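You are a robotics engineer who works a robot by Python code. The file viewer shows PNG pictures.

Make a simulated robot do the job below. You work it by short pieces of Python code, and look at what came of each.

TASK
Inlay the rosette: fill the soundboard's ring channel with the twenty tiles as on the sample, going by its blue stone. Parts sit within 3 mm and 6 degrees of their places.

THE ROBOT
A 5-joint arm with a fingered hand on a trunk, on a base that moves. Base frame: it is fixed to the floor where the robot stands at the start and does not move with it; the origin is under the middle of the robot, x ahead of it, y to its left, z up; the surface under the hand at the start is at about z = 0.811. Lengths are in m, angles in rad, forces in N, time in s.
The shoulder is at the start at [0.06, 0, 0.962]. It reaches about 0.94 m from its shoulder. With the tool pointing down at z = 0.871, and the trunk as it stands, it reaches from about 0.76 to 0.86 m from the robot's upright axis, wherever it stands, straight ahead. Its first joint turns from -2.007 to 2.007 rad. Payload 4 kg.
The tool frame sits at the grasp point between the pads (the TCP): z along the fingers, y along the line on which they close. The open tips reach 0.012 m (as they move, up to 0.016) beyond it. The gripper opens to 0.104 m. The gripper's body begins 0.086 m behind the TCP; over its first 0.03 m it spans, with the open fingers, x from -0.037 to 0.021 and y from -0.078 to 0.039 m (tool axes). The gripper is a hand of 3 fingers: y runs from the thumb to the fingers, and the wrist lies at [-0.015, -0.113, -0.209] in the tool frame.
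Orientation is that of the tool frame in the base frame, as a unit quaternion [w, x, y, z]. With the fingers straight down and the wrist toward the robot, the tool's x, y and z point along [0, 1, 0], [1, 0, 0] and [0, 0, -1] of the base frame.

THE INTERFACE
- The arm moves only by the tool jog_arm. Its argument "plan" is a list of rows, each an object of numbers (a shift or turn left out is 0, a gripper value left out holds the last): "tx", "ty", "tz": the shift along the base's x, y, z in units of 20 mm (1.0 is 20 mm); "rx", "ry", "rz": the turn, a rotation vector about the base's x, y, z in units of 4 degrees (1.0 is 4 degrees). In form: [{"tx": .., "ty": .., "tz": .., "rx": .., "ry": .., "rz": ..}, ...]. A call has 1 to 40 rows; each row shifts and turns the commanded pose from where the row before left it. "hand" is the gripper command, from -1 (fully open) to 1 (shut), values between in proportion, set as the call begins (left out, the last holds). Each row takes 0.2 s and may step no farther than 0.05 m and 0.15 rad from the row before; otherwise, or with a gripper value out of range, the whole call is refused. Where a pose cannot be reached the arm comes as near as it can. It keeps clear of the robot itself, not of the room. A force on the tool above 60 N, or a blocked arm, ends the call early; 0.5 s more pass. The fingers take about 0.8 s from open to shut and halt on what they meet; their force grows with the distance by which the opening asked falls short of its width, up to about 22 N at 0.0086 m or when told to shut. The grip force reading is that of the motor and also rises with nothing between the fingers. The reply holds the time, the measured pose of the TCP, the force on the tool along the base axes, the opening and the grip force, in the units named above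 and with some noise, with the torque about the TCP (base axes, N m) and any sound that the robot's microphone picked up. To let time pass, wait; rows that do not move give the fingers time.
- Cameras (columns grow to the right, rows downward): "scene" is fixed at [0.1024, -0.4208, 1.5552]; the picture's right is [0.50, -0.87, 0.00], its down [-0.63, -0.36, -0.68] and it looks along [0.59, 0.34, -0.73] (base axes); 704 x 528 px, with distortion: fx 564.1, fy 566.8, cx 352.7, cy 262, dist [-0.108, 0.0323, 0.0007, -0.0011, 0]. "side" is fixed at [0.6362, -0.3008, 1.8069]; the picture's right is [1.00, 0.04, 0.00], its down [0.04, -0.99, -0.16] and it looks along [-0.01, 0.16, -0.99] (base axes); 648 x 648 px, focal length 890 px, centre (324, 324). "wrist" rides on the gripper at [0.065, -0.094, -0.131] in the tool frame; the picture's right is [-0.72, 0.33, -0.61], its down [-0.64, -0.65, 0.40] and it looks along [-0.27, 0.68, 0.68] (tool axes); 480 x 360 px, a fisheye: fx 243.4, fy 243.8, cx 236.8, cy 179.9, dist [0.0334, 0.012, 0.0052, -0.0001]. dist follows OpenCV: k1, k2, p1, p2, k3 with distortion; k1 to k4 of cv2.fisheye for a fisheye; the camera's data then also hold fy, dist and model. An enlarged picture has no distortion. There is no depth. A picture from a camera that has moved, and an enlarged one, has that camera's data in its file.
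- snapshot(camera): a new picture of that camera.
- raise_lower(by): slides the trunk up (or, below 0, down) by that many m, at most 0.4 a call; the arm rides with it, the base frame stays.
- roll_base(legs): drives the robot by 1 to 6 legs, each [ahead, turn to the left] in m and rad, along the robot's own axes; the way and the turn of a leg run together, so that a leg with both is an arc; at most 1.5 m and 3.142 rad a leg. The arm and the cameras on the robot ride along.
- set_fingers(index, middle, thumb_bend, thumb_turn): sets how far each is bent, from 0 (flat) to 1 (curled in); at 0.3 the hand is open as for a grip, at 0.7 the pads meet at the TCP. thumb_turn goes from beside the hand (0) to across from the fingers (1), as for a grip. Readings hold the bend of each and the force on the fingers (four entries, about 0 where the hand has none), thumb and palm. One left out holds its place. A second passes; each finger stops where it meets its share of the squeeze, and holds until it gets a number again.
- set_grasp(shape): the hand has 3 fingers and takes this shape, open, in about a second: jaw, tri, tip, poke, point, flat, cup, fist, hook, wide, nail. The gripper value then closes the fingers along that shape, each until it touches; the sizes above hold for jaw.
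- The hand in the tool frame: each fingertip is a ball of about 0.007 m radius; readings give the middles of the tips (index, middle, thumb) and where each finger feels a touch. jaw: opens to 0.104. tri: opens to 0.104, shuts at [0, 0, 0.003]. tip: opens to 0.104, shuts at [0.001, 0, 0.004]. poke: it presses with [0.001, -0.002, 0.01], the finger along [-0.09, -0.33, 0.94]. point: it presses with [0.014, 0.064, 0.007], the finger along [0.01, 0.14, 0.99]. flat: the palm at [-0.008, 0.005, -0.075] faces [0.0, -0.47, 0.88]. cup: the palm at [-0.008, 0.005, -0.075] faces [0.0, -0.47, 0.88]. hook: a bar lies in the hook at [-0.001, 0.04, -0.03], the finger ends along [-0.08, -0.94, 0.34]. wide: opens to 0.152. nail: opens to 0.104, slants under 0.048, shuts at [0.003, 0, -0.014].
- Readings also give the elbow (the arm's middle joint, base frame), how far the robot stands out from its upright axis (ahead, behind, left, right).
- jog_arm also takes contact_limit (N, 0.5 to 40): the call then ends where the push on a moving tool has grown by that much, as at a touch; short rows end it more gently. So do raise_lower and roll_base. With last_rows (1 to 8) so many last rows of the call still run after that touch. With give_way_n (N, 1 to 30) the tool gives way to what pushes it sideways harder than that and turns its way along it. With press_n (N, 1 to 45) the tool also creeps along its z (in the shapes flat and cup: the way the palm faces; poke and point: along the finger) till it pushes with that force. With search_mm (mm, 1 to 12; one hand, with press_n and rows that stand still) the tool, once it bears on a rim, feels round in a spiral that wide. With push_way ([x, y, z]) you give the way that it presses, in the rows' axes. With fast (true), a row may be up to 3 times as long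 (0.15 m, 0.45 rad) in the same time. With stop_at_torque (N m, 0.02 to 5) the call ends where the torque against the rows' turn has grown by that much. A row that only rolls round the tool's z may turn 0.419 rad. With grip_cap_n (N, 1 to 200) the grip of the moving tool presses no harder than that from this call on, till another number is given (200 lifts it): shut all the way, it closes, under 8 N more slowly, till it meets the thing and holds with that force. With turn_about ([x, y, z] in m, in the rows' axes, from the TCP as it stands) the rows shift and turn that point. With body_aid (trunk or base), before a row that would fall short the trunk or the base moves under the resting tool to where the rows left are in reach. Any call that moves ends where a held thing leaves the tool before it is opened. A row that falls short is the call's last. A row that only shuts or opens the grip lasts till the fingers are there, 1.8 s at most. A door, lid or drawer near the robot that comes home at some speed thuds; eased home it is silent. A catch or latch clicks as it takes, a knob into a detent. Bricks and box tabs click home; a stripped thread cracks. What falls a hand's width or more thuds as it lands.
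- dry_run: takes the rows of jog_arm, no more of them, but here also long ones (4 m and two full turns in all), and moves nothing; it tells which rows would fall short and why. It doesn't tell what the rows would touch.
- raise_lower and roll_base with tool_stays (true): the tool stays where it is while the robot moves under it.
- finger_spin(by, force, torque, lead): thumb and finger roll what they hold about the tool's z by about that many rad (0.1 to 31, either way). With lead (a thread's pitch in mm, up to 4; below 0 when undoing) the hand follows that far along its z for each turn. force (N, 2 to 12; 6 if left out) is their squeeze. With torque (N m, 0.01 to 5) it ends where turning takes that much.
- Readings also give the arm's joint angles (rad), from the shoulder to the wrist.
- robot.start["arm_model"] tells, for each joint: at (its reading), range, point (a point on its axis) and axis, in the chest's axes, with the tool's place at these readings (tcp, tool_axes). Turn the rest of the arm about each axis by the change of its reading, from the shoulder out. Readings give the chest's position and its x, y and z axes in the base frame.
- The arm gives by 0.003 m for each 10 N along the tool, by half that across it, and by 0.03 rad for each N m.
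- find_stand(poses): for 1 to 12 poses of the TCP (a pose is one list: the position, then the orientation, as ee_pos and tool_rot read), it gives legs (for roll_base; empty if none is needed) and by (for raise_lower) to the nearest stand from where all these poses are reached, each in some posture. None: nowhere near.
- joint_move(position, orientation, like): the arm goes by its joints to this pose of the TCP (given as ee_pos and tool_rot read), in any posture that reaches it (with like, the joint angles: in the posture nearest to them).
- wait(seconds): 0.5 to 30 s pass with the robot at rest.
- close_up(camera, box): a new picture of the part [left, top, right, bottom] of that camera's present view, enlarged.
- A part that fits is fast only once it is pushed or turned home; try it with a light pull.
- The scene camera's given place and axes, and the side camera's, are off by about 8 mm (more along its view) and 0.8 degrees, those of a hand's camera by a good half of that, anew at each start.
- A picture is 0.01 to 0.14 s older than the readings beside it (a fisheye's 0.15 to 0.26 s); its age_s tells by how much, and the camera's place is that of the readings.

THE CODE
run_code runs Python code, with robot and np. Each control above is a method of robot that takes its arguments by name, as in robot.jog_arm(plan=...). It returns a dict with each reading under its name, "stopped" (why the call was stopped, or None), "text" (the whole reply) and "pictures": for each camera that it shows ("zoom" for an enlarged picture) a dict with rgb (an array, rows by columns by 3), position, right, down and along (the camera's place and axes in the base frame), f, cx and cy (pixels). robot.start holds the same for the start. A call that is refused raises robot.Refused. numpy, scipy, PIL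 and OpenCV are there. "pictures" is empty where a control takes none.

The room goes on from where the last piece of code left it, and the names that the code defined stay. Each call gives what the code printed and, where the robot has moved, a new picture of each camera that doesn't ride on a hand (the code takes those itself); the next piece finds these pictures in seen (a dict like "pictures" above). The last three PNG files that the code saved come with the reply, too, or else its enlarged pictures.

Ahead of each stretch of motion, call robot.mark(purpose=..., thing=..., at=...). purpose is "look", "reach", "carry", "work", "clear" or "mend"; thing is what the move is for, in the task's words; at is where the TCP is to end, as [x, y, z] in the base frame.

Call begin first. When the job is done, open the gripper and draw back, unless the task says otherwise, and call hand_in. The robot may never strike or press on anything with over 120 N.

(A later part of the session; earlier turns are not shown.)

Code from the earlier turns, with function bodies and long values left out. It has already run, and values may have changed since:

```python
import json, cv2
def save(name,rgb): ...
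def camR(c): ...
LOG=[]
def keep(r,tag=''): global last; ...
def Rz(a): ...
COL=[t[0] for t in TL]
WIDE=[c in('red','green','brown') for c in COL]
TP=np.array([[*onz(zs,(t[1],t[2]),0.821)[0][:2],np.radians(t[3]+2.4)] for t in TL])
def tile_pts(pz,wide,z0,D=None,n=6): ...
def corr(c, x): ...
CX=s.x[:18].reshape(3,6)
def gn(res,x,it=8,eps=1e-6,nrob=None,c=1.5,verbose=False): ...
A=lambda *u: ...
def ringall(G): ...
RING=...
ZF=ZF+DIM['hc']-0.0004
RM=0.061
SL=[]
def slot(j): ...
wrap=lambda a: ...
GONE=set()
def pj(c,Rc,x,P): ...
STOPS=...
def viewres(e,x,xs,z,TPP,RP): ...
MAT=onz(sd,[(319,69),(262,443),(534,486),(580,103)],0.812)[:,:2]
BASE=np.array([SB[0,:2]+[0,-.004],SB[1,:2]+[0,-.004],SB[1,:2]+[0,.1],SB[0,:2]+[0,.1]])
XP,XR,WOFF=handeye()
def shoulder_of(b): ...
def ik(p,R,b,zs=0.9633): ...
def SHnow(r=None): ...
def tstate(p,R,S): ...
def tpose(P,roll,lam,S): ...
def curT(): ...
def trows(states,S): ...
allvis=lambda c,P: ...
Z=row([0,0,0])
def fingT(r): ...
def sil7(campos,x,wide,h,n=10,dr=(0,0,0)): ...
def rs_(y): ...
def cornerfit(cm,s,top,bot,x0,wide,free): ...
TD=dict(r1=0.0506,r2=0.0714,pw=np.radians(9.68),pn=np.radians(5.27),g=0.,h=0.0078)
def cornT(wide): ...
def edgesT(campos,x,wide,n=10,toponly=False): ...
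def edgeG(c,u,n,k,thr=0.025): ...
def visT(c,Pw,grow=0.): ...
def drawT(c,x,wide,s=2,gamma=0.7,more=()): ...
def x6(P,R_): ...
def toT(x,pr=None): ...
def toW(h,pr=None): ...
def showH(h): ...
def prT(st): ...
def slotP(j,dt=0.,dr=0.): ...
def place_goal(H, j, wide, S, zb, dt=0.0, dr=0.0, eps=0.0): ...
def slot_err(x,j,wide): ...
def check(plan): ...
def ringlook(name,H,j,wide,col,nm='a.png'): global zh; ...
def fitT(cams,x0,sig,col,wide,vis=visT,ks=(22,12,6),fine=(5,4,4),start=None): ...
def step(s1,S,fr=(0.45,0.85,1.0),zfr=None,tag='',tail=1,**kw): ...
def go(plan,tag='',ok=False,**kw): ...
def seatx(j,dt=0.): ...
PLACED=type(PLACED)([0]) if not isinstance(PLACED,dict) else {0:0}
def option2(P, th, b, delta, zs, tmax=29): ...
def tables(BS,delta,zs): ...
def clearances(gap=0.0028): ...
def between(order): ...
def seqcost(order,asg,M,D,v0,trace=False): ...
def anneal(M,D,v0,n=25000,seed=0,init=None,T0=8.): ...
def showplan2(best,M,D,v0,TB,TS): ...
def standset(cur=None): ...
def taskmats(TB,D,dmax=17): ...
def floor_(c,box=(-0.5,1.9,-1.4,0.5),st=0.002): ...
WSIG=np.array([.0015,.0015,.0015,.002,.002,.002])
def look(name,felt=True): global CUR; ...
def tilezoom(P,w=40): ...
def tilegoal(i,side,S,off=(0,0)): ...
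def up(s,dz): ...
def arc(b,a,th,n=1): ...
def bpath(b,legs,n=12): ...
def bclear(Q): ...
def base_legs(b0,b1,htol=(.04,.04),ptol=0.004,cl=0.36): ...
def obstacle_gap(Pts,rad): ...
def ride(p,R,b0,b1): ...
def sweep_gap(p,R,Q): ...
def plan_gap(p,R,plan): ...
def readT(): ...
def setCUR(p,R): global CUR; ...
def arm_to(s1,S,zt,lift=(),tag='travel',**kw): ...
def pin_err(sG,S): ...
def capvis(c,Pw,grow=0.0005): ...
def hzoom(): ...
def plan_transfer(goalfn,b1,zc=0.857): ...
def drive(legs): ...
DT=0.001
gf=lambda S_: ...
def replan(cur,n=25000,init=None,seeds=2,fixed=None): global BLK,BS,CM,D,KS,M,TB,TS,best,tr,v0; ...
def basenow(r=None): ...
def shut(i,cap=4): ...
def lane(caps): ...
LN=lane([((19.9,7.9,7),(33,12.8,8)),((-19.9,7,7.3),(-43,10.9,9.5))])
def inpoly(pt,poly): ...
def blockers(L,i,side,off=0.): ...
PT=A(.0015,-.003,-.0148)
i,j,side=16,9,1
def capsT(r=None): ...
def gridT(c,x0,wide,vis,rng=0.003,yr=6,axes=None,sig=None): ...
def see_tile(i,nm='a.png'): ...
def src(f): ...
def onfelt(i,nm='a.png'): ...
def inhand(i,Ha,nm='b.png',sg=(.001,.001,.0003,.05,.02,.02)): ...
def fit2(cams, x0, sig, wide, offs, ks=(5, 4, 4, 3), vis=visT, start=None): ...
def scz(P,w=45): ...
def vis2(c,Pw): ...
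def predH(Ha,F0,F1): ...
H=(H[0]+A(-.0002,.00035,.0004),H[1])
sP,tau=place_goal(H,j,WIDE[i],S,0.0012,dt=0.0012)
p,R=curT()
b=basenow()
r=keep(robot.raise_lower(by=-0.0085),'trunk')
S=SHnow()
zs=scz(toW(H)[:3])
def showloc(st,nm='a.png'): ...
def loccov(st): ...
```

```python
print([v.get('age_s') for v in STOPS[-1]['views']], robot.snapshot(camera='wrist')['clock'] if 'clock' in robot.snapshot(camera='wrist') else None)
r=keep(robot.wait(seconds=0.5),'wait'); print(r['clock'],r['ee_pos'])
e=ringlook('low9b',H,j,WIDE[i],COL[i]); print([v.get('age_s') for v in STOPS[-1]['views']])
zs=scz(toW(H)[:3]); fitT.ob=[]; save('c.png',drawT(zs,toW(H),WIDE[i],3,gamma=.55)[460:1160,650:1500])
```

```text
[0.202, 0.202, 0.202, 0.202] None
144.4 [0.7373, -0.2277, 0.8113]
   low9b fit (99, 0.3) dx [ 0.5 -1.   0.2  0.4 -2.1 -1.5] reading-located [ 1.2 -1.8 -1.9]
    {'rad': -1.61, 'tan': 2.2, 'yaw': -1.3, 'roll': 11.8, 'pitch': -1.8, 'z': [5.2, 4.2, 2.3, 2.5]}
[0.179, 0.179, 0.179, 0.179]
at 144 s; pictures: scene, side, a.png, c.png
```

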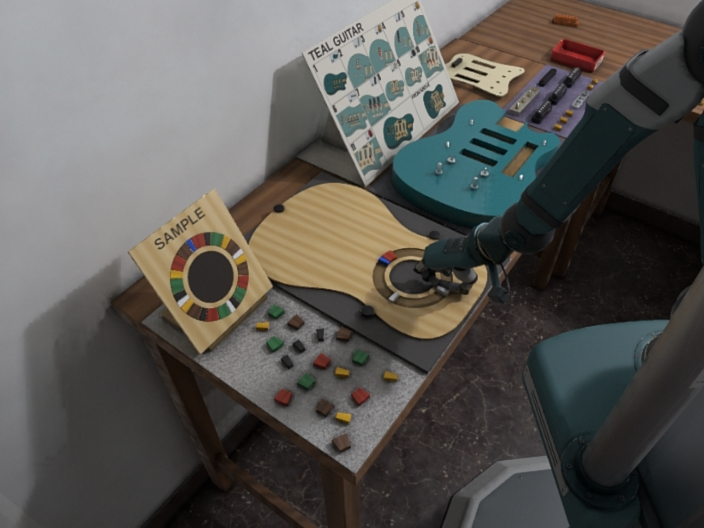

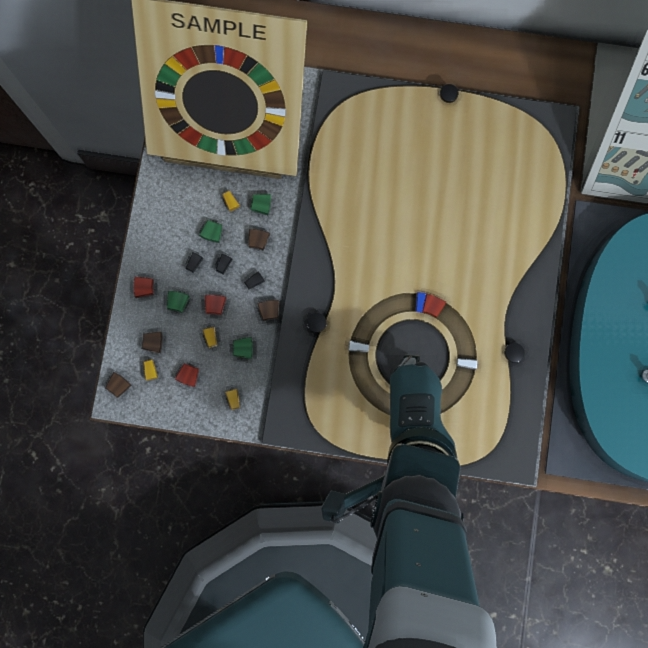

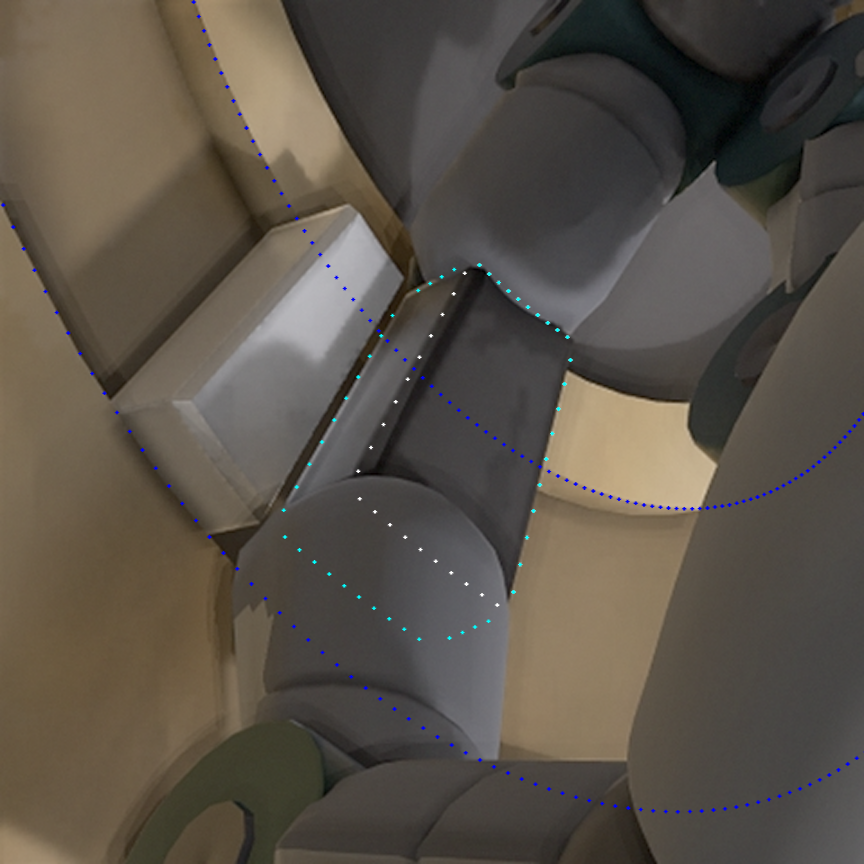

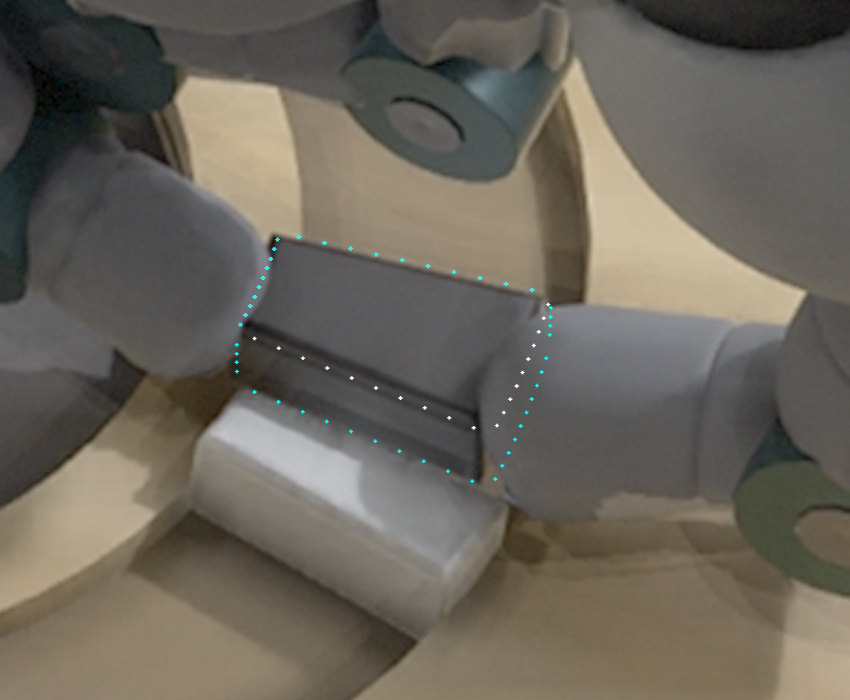

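```python
def step(s1,S,fr=(0.45,0.85,1.0),zfr=None,tag='',tail=2,chk=True,**kw):
    s0=tstate(*curT(),S); zfr=zfr or fr
    sts=[s0]+[(np.r_[s0[0][:2]+(s1[0]-s0[0])[:2]*a,s0[0][2]+(s1[0]-s0[0])[2]*b],s0[1]+(s1[1]-s0[1])*a,s0[2]+(s1[2]-s0[2])*a) for a,b in zip(fr,zfr)]
    plan,pe=trows(sts,S); print('   step',((s1[0]-s0[0])*1000).round(2),np.degrees([s1[1]-s0[1],s1[2]-s0[2]]).round(2))
    if chk: check(plan)
    return go(plan+[Z]*tail,tag,**kw)
S=SHnow()
sP,tau=place_goal(H,j,WIDE[i],S,0.0008,dt=0.0007,dr=0.0001,eps=np.radians(1.0)); print(ik(*curT(),basenow(),S[2]),ik(*tpose(*sP,S),basenow(),S[2]))
r=step(sP,S,fr=(0.6,1),zfr=(0.4,1),tag='align'); fingT(r)
e=ringlook('low9c',H,j,WIDE[i],COL[i])
zs=scz(toW(H)[:3]); fitT.ob=[]; save('c.png',drawT(zs,toW(H),WIDE[i],3,gamma=.55)[460:1160,650:1500])
```

```text
[-0.7611  0.2558  2.5576 -0.3295 -0.3135  0.2717  0.0019] [-0.7621  0.2571  2.5593 -0.3249 -0.3121  0.2712  0.0041]
   step [-1.3  -1.79 -1.41] [-0.08 -0.43]
align t 145.2 rows 4 F [1.2, 0.1, 0.2] ff [4.7, 0.1, 5.4] w 0.0163  
   mot 5.2 I [3.1, 15.0, -12.3] T [2.5, -17.0, -15.0] touch [[2.6, 9.6, -12.7], None, [3.4, -10.9, -13.8]]
   low9c fit (96, 0.32) dx [ 0.3 -0.6 -1.3  0.7 -3.1 -1.6] reading-located [ 1.8 -1.6 -0.1]
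    {'rad': -0.8, 'tan': 0.32, 'yaw': 0.7, 'roll': 11.6, 'pitch': -2.0, 'z': [3.7, 2.6, 0.8, 1.1]}
at 145 s; pictures: scene, side, a.png, c.png
```

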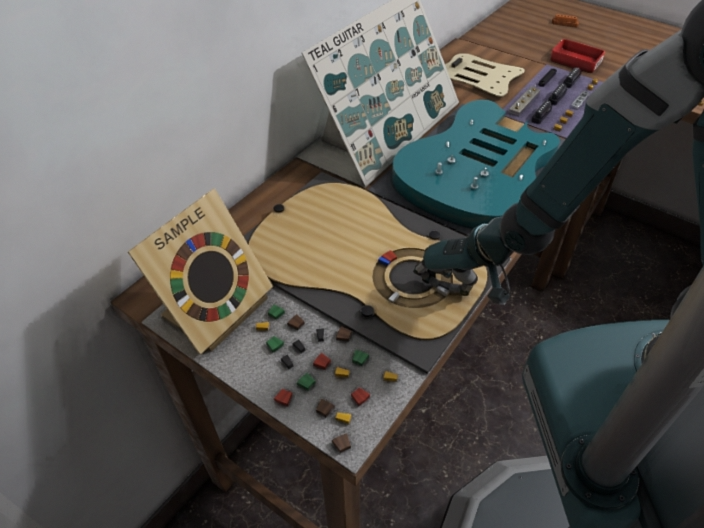

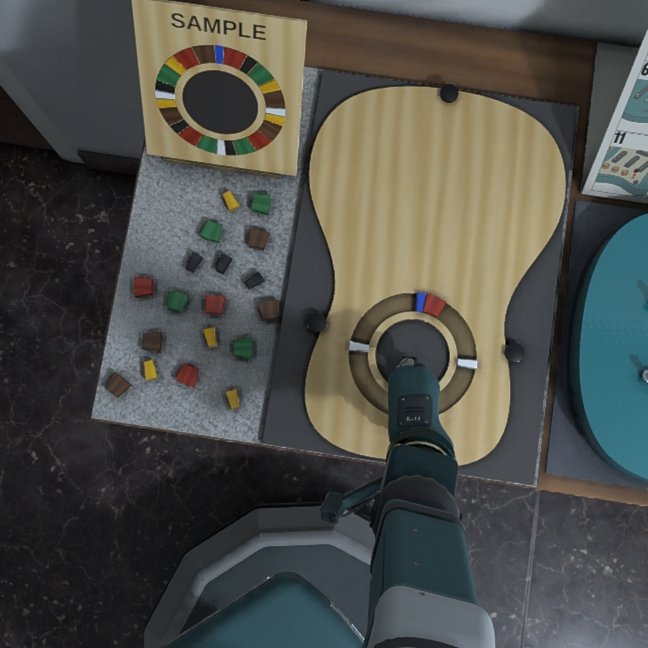

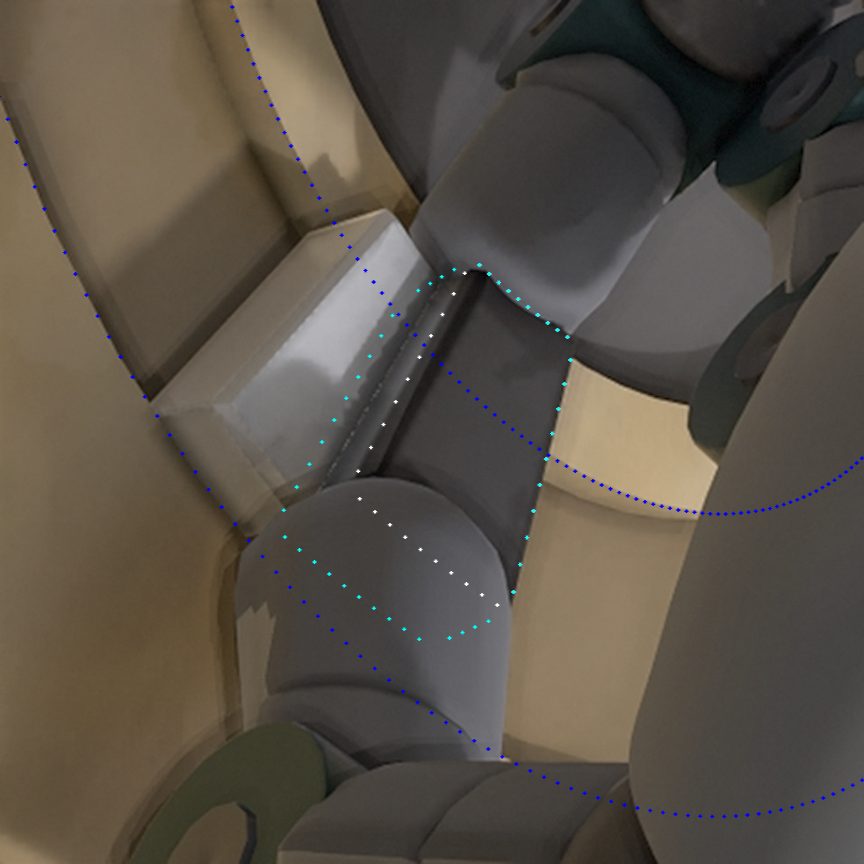

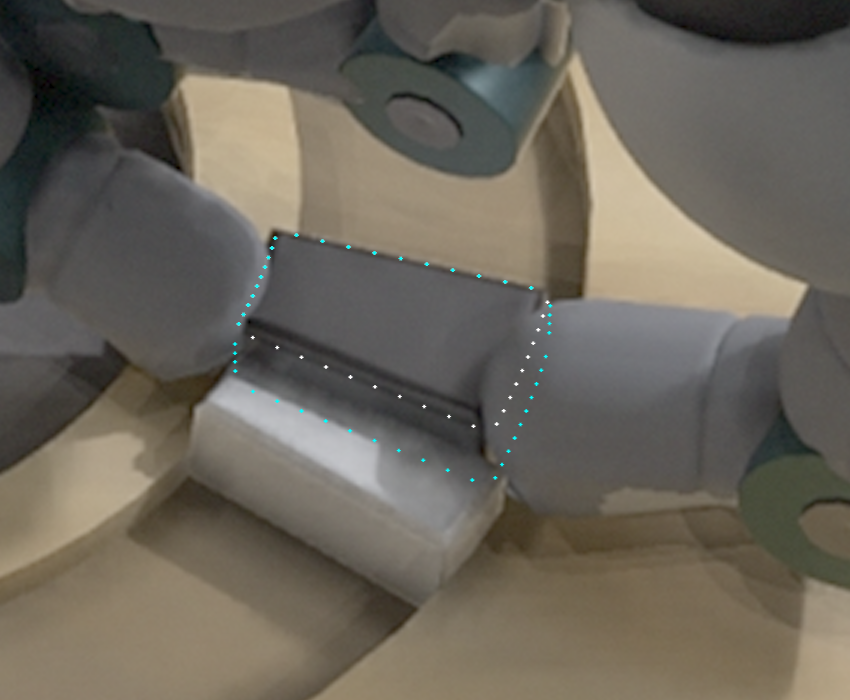

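```python
print(last['joint angles'])
sP,tau=place_goal(H,j,WIDE[i],S,0.0006,dt=0.0006,dr=0.0001,eps=np.radians(1.8)); print(ik(*curT(),basenow(),S[2]),ik(*tpose(*sP,S),basenow(),S[2]))
r=step(sP,S,fr=(1,),tag='align'); fingT(r); print(last['joint angles'])
e=ringlook('low9d',H,j,WIDE[i],COL[i])
zs=scz(toW(H)[:3]); fitT.ob=[]; save('c.png',drawT(zs,toW(H),WIDE[i],3,gamma=.55)[460:1160,650:1500])
```

```text
[-0.763, 0.262, 0.0, 2.56, 0.0, -0.335, -0.314]
[-0.7641  0.2589  2.5585 -0.329  -0.3129  0.2715  0.0047] [-0.763   0.2568  2.5502 -0.3013 -0.3091  0.2741  0.0036]
   step [ 0.37 -0.78 -0.02] [-0.22 -0.99]
align t 146.0 rows 3 F [0.8, -0.2, 0.7] ff [5.1, 0.0, 4.4] w 0.0164  
   mot 5.2 I [3.7, 15.1, -14.0] T [2.5, -17.0, -15.0] touch [[2.2, 10.9, -12.4], None, [2.8, -11.4, -15.0]]
[-0.761, 0.258, 0.0, 2.555, 0.0, -0.311, -0.309]
   low9d fit (97, 0.26) dx [-0.7 -2.3 -0.8  0.4 -3.2  1.2] reading-located [ 1.7 -1.4  0.6]
    {'rad': -0.33, 'tan': 0.41, 'yaw': 0.3, 'roll': 11.2, 'pitch': -2.9, 'z': [3.7, 2.3, 0.5, 1.2]}
at 146 s; pictures: scene, side, a.png, c.png
```

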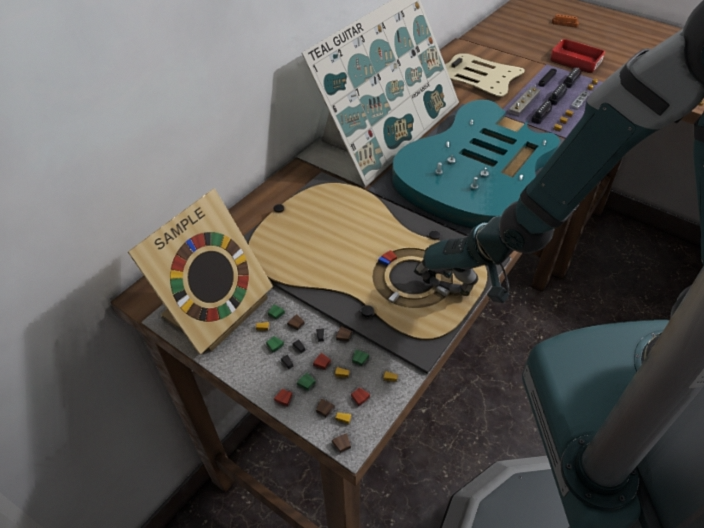

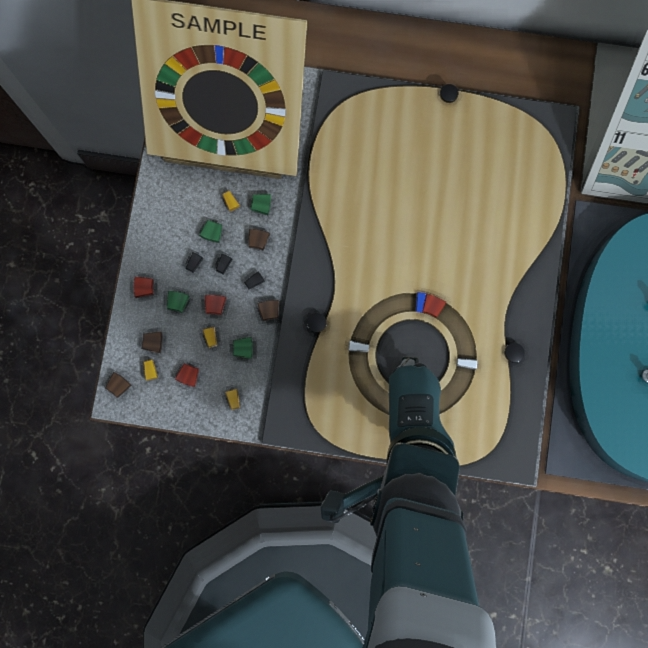

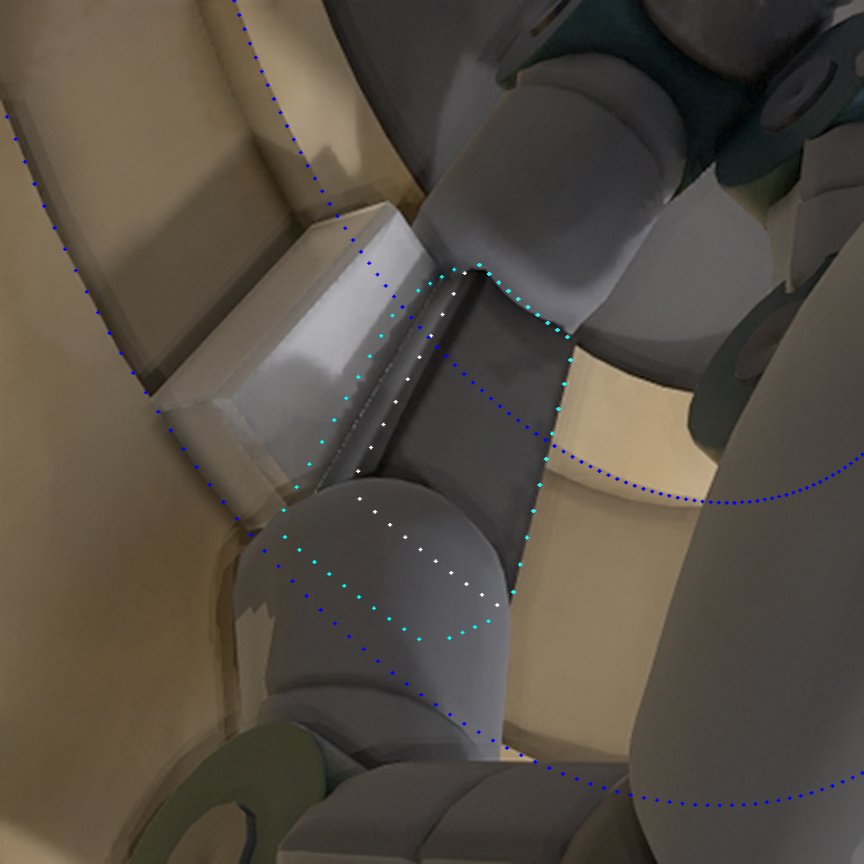

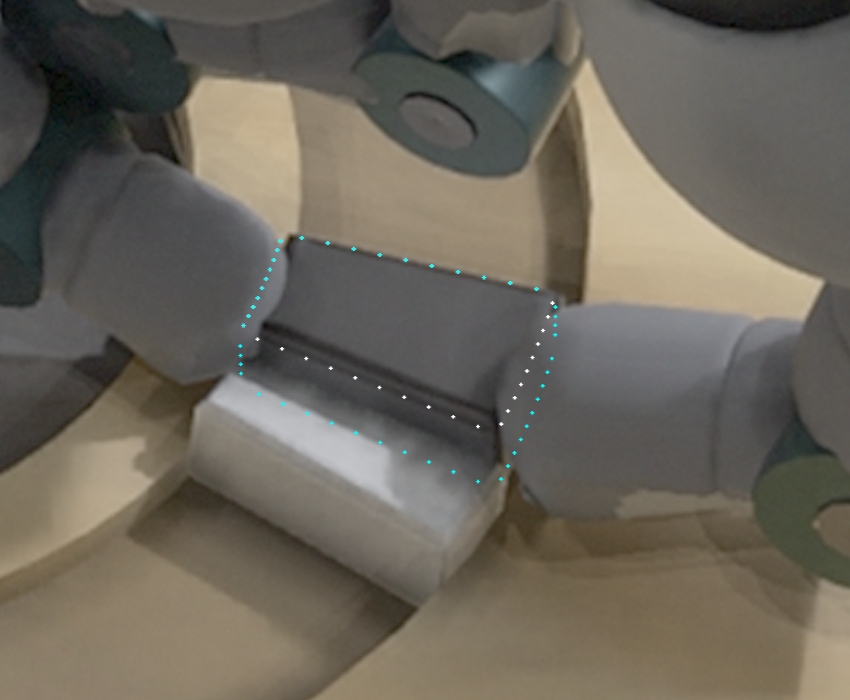

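```python
r=keep(robot.wait(seconds=0.5),'wait'); fingT(r)
for t,l in LOG[-8:]: print(t,l['clock'],l['ee_pos'],l['joint angles'],l['wrist_force'],l.get('mean force'))
e=ringlook('low9e',H,j,WIDE[i],COL[i])
zs=scz(toW(H)[:3]); fitT.ob=[]; save('c.png',drawT(zs,toW(H),WIDE[i],3,gamma=.55)[460:1160,650:1500])
```

```text
mot 4.8 I [3.7, 15.1, -14.0] T [2.5, -17.0, -15.0] touch [[3.1, 11.2, -11.5], None, [2.3, -11.5, -15.3]]
lift 139.5 [0.4369, -0.0499, 0.8228] [-1.326, 0.646, 0.0, 1.817, 0.0, 0.031, -0.038] [-0.1, -1.0, -1.1] None
carry 142.9 [0.7373, -0.228, 0.8199] [-0.759, 0.26, 0.0, 2.56, 0.0, -0.339, -0.316] [0.5, -0.2, 0.5] None
lower 143.2 [0.7375, -0.228, 0.82] [-0.759, 0.26, 0.0, 2.56, 0.0, -0.339, -0.316] [0.2, -0.1, -0.5] None
trunk 143.9 [0.7373, -0.2279, 0.8112] [-0.759, 0.26, 0.0, 2.559, 0.0, -0.337, -0.316] [-0.3, -0.1, 0.1] None
wait 144.4 [0.7373, -0.2277, 0.8113] [-0.759, 0.26, 0.0, 2.559, 0.0, -0.339, -0.316] [1.0, -0.3, 0.2] [-0.06, 0.0, -0.41]
align 145.2 [0.7361, -0.2285, 0.8116] [-0.763, 0.262, 0.0, 2.56, 0.0, -0.335, -0.314] [1.2, 0.1, 0.2] [1.24, -0.07, 0.5]
align 146.0 [0.7361, -0.2289, 0.8121] [-0.761, 0.258, 0.0, 2.555, 0.0, -0.311, -0.309] [0.8, -0.2, 0.7] [-0.26, 0.47, 1.52]
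wait 146.5 [0.7362, -0.229, 0.812] [-0.761, 0.258, 0.0, 2.555, 0.0, -0.311, -0.311] [-0.6, -0.2, -0.7] [-0.21, -0.06, 0.68]
   low9e fit (97, 0.29) dx [ 0.5 -0.3 -1.6 -0.  -2.6  0.5] reading-located [ 1.6 -0.6  0.2]
    {'rad': 0.55, 'tan': 0.5, 'yaw': 0.2, 'roll': 11.3, 'pitch': -2.8, 'z': [4.0, 2.6, 0.8, 1.4]}
at 147 s; pictures: scene, side, a.png, c.png
```

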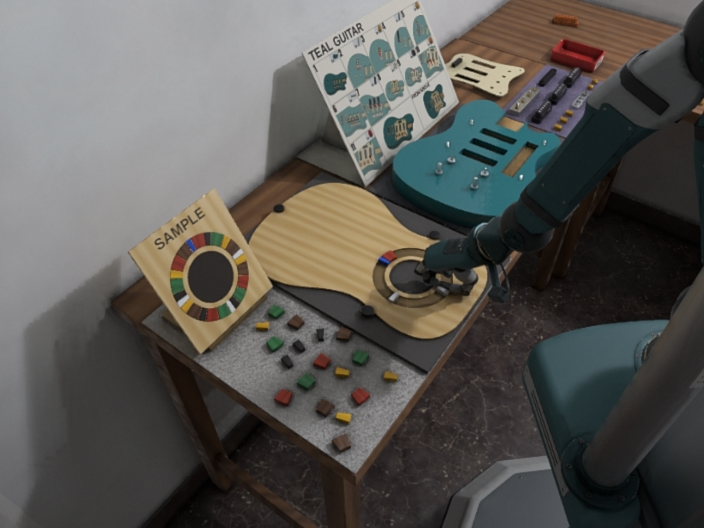

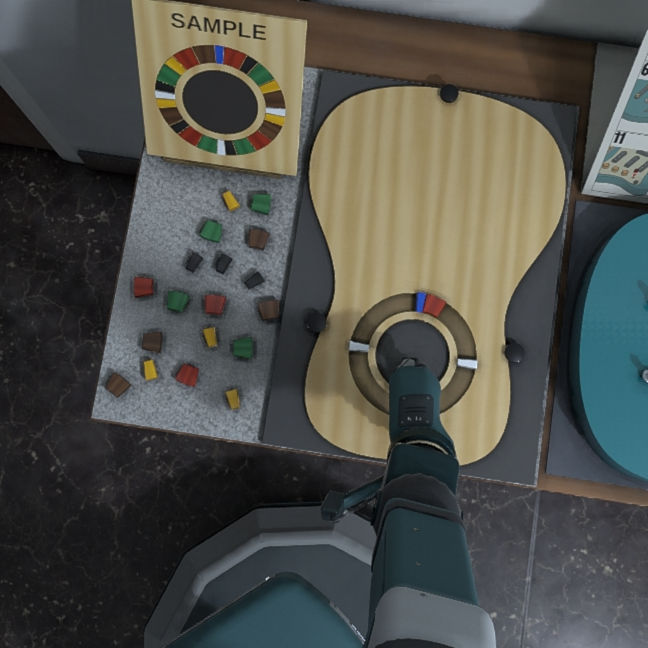

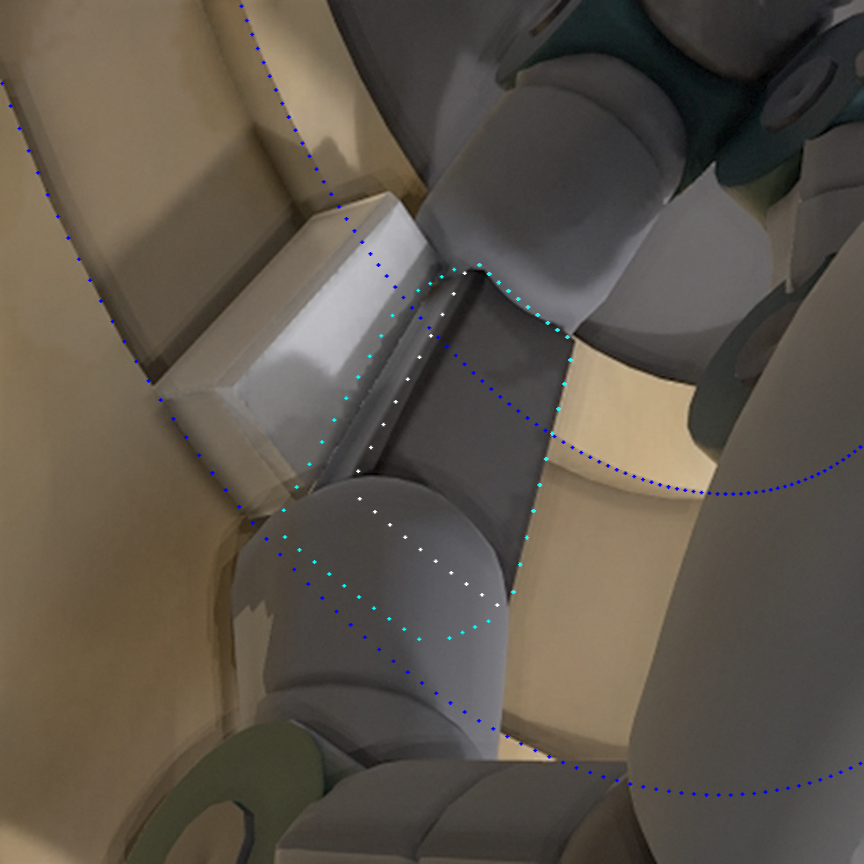

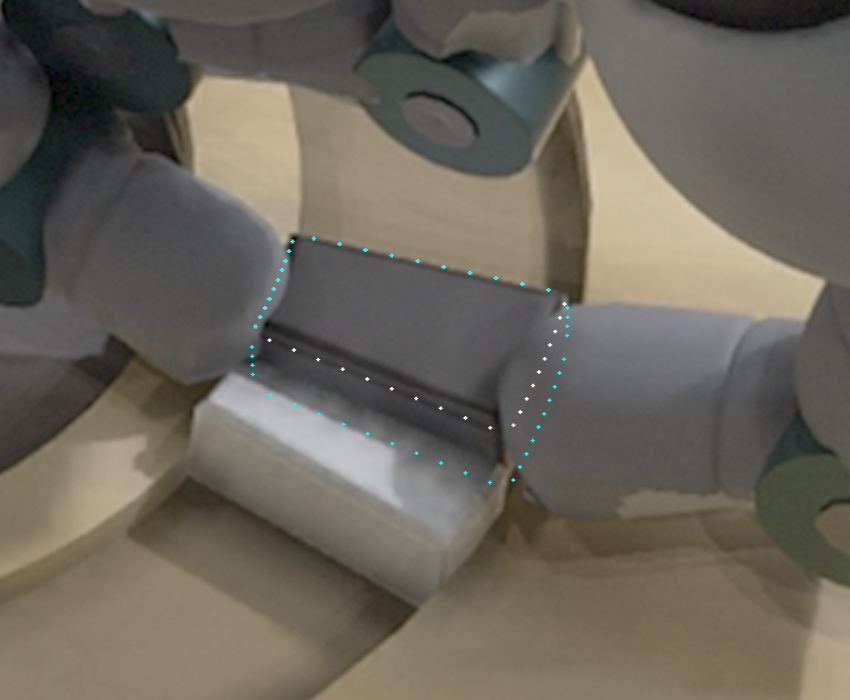

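```python
robot.mark(purpose='clear',thing='black tile',at=[0.736,-0.229,0.812])
r=go([Z,Z,Z],'open',hand=0.52); fingT(r)
st=look('open9',felt=False); zh=hzoom(); fitT.ob=[]
save('a.png',drawT(zh,seatx(j),WIDE[i],1.8,gamma=.6))
zs=scz(seatx(j)[:3]); save('c.png',drawT(zs,seatx(j),WIDE[i],3,gamma=.55)[460:1160,650:1500])
```

```text
open t 148.0 rows 3 F [0.0, 0.3, 0.4] ff [0.3, 0.0, 0.0] w 0.0259  
   mot 0.1 I [3.1, 20.3, -14.7] T [3.4, -21.2, -15.3] touch -
   open9 fit (97, 0.28) dx [ 0.5 -0.3 -1.6  0.  -2.6  0.5] reading-located [ 1.6 -0.6  0.2]
at 148 s; pictures: scene, side, a.png, c.png
```

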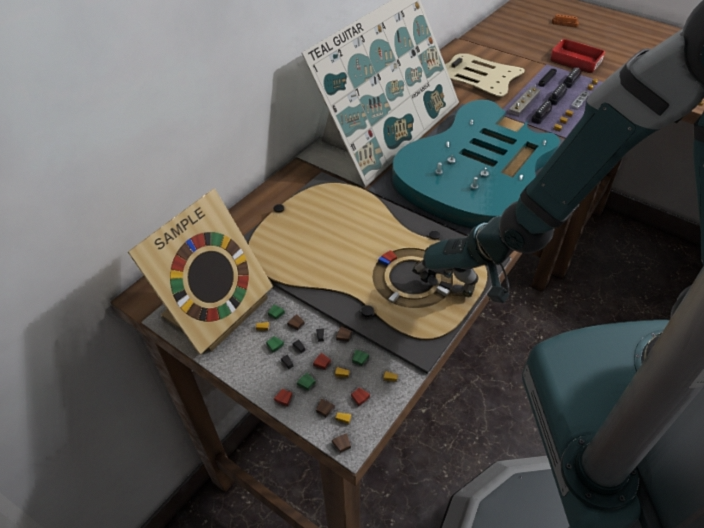

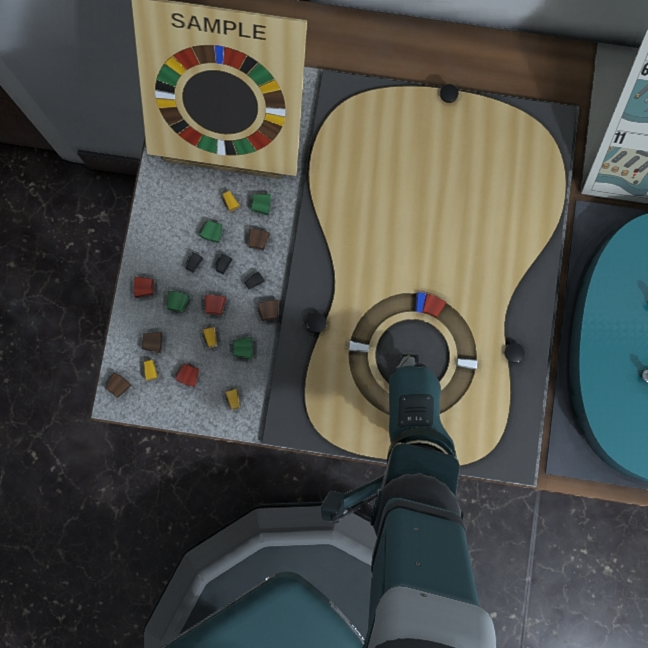

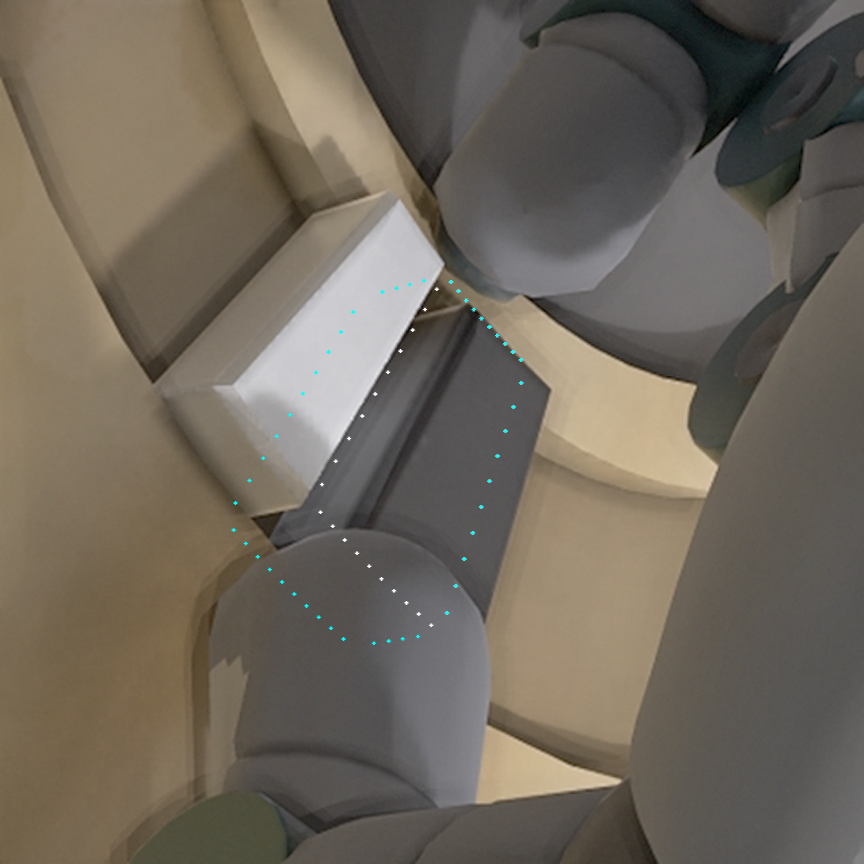

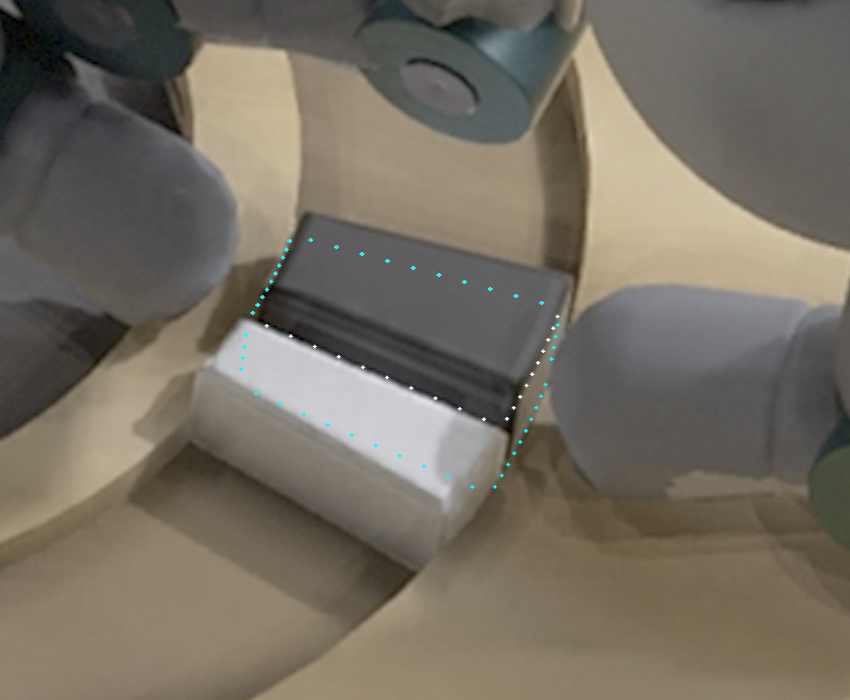

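```python
def boardvis(c,Pw):
    # hides points sunk in the channel or behind stones and laid tiles
    ok=capvis(c,Pw,0.001); d=c['position']-Pw; C=A(RING['x'],RING['y'])
    t=(RING['z']-Pw[:,2])/d[:,2]; Q=Pw[:,:2]+d[:,:2]*t[:,None]-C; rr=np.linalg.norm(Q,axis=1); ok&=~((t>0)&((rr<RING['ri'])|(rr>RING['ro'])))
    sect=[(RING['a']-k*np.pi/2,RING['ps']+.005)for k in range(4)]+[(slot(k)[2]+DT.get(k,0)/RM,(TD['pw'] if SL[k][0] in('red','green','brown') else TD['pn'])+.005) for k in PLACED if k!=boardvis.skip]
    for h in np.arange(-.003,.0052,.001):
        t=(RING['z']+h-Pw[:,2])/d[:,2]; Q=Pw[:,:2]+d[:,:2]*t[:,None]-C; rr=np.linalg.norm(Q,axis=1); aa=np.arctan2(Q[:,1],Q[:,0])
        for a,w in sect: ok&=~((t>0.0002/d[:,2])&(rr>0.05)&(rr<0.072)&(abs(wrap(aa-a))<w))
    return ok
DT={0:-0.0005}; boardvis.skip=9
x=fit2([zh,zs],seatx(j,.0027),np.array((.002,.002,.002,.08,.1,.15)),WIDE[i],(0,.0003),ks=(10,8,6,5,4,4),vis=boardvis); print(slot_err(x,j,WIDE[i]),fit2.info)
save('a.png',drawT(zh,x,WIDE[i],1.8,gamma=.6)); save('c.png',drawT(zs,x,WIDE[i],3,gamma=.55)[460:1160,650:1500])
```

```text
{'rad': np.float64(0.02), 'tan': np.float64(2.95), 'yaw': np.float64(-0.3), 'roll': np.float64(-1.0), 'pitch': np.float64(0.7), 'z': [-3.0, -2.7, -2.5, -2.7]} {'inl': 61, 'n': [27, 34], 'off': [[-0.02, 0.03]], 'bias': [0.1, 0.3], 'sd': [0.43, 0.42, 0.52, 1.27, 1.64, 1.39]}
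at 148 s; pictures: a.png, c.png
```

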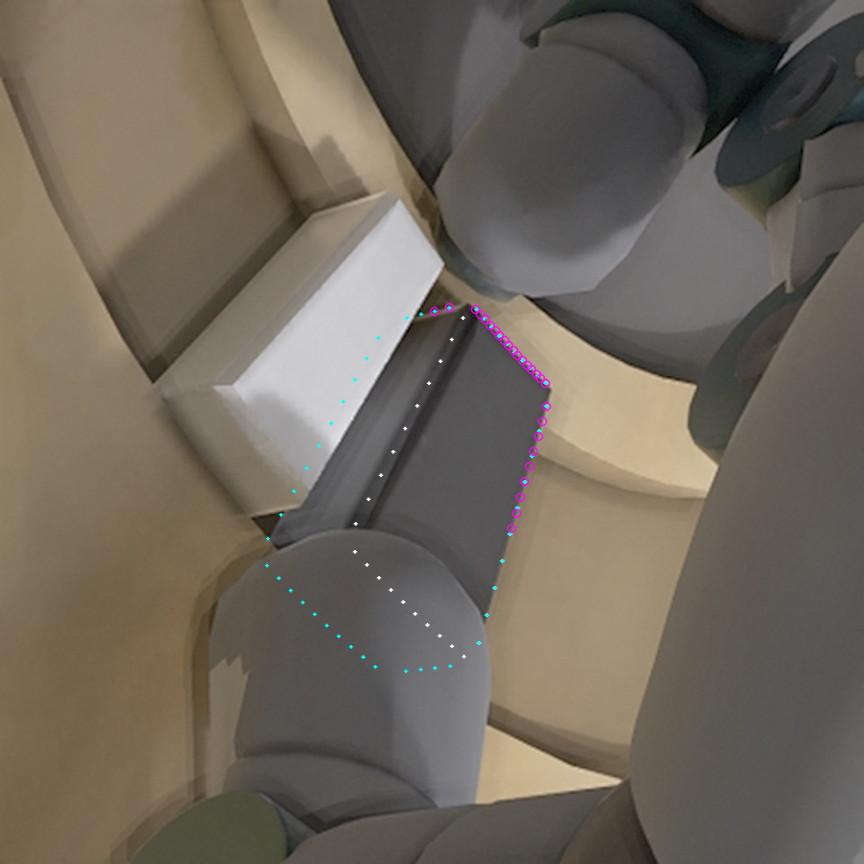

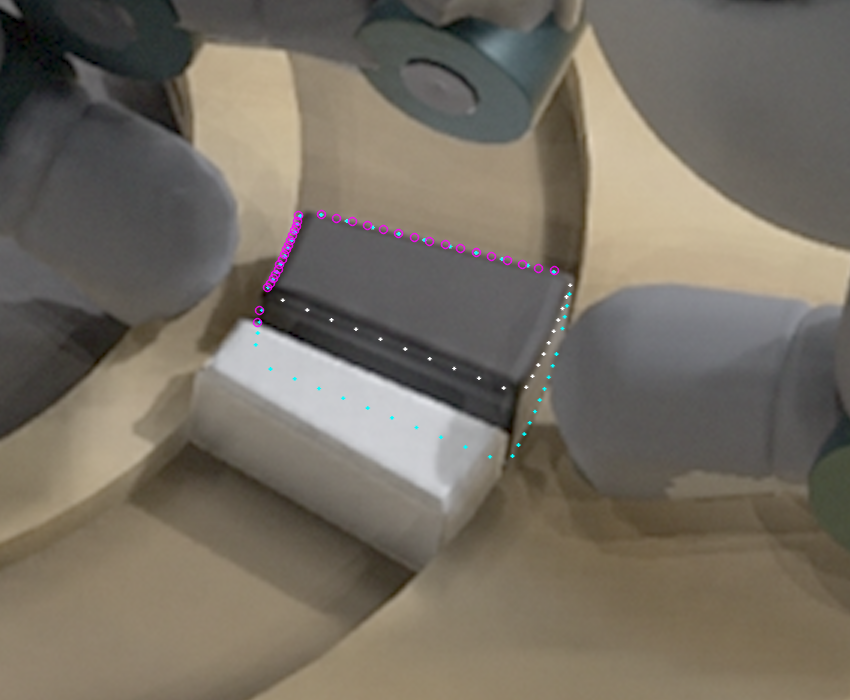

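```python
PLACED[9]=16; DT[9]=0.00295; boardvis.skip=None
def polys(): 
    o={k:(cornT(WIDE[k])@Rz(TP[k][2]).T)[:,:2]+TP[k][:2] for k in range(20) if k not in GONE}; o['mat']=MAT; o['smp']=BASE; return o
def sdist(Q,poly):
    a=poly; b=np.roll(poly,-1,0); e=b-a; d=Q[:,None]-a[None]; t=np.clip((d*e).sum(2)/(e*e).sum(1),0,1); dist=np.linalg.norm(d-t[...,None]*e,axis=2).min(1)
    cr=e[None,:,0]*d[...,1]-e[None,:,1]*d[...,0]; ins=(cr>0).all(1)|(cr<0).all(1); return np.where(ins,-dist,dist)
def lanegap(i,side,al=0.,off=0.,obs=None):
    obs=obs or polys(); a=TP[i][2]; v=A(-np.sin(a),np.cos(a)); u=A(np.cos(a+al),np.sin(a+al)); pts=TP[i][:2]+np.outer(LN[:,0],u*(1-2*side))+off*v
    return {k:float((sdist(pts,p_)-LN[:,1]).min()*1000) for k,p_ in obs.items() if k!=i}
obs=polys()
for i_ in range(20):
    if i_ in GONE: continue
    for s_ in (0,1):
        o=[]
        for al in (-20,-10,0,10,20):
            best_=min(([k for k,d in lanegap(i_,s_,np.radians(al),of,obs).items() if d<1.0] for of in ((0,-.0025,.0025) if WIDE[i_] else (0,))),key=lambda l:len(l)+5*('mat' in l or 'smp' in l)); o.append(','.join(map(str,best_)) or '-')
        print('%2d %-6s s%d '%(i_,COL[i_],s_),' '.join('%-10s'%t for t in o))
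```

```text
1 red    s0  6          6          6          -          -         
 1 red    s1  6          6          -          -          -         
 2 red    s0  13         13,18      13,18      13         7         
 2 red    s1  13,18      13,18      13,18      13,18      18        
 3 red    s0  13         13         13         -          -         
 3 red    s1  13         -          -          -          -         
 4 green  s0  12         12         12         12         12        
 4 green  s1  mat        12,mat     12,mat     12,mat     12,mat    
 5 green  s0  12,17      12,17      12,17      12         -         
 5 green  s1  12,17      12,17      17         17         18        
 6 green  s0  10,17      10,17      10,17      -          -         
 6 green  s1  17         17         17         17         -         
 7 green  s0  13,mat     13,mat     13,mat     mat        -         
 7 green  s1  13,mat     13,mat     13,mat     mat        mat       
 8 brown  s0  -          4          4,19       4,19       4,19      
 8 brown  s1  4          4          4          4,19       4         
 9 brown  s0  -          19         19,mat     19,mat     19,mat    
 9 brown  s1  -          19         19,mat     19,mat     19,mat    
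10 brown  s0  -          -          -          -          -         
10 brown  s1  -          -          -          -          -         
11 brown  s0  -          -          -          -          -         
11 brown  s1  -          -          -          -          -         
12 yellow s0  smp        smp        smp        smp        4         
12 yellow s1  smp        8,smp      8          8          4,8       
13 yellow s0  2,3        2          2          2          -         
13 yellow s1  2          2          2          2          6         
14 yellow s0  10         10         10         10         10        
14 yellow s1  10         10         10         10         10        
15 yellow s0  -          -          -          -          mat       
15 yellow s1  7          7          -          -          -         
17 black  s0  5,6        5,6        5,6        5,6        5,6       
17 black  s1  5          5          5,6        5,6        5,6       
18 black  s0  8          2          2          2          2,5       
18 black  s1  8          8          -          2          2,5       
19 black  s0  2,mat      2          2          2          -         
19 black  s1  mat        2,mat      2,mat      mat        -
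at 148 s; pictures: none, as the robot has not moved
```

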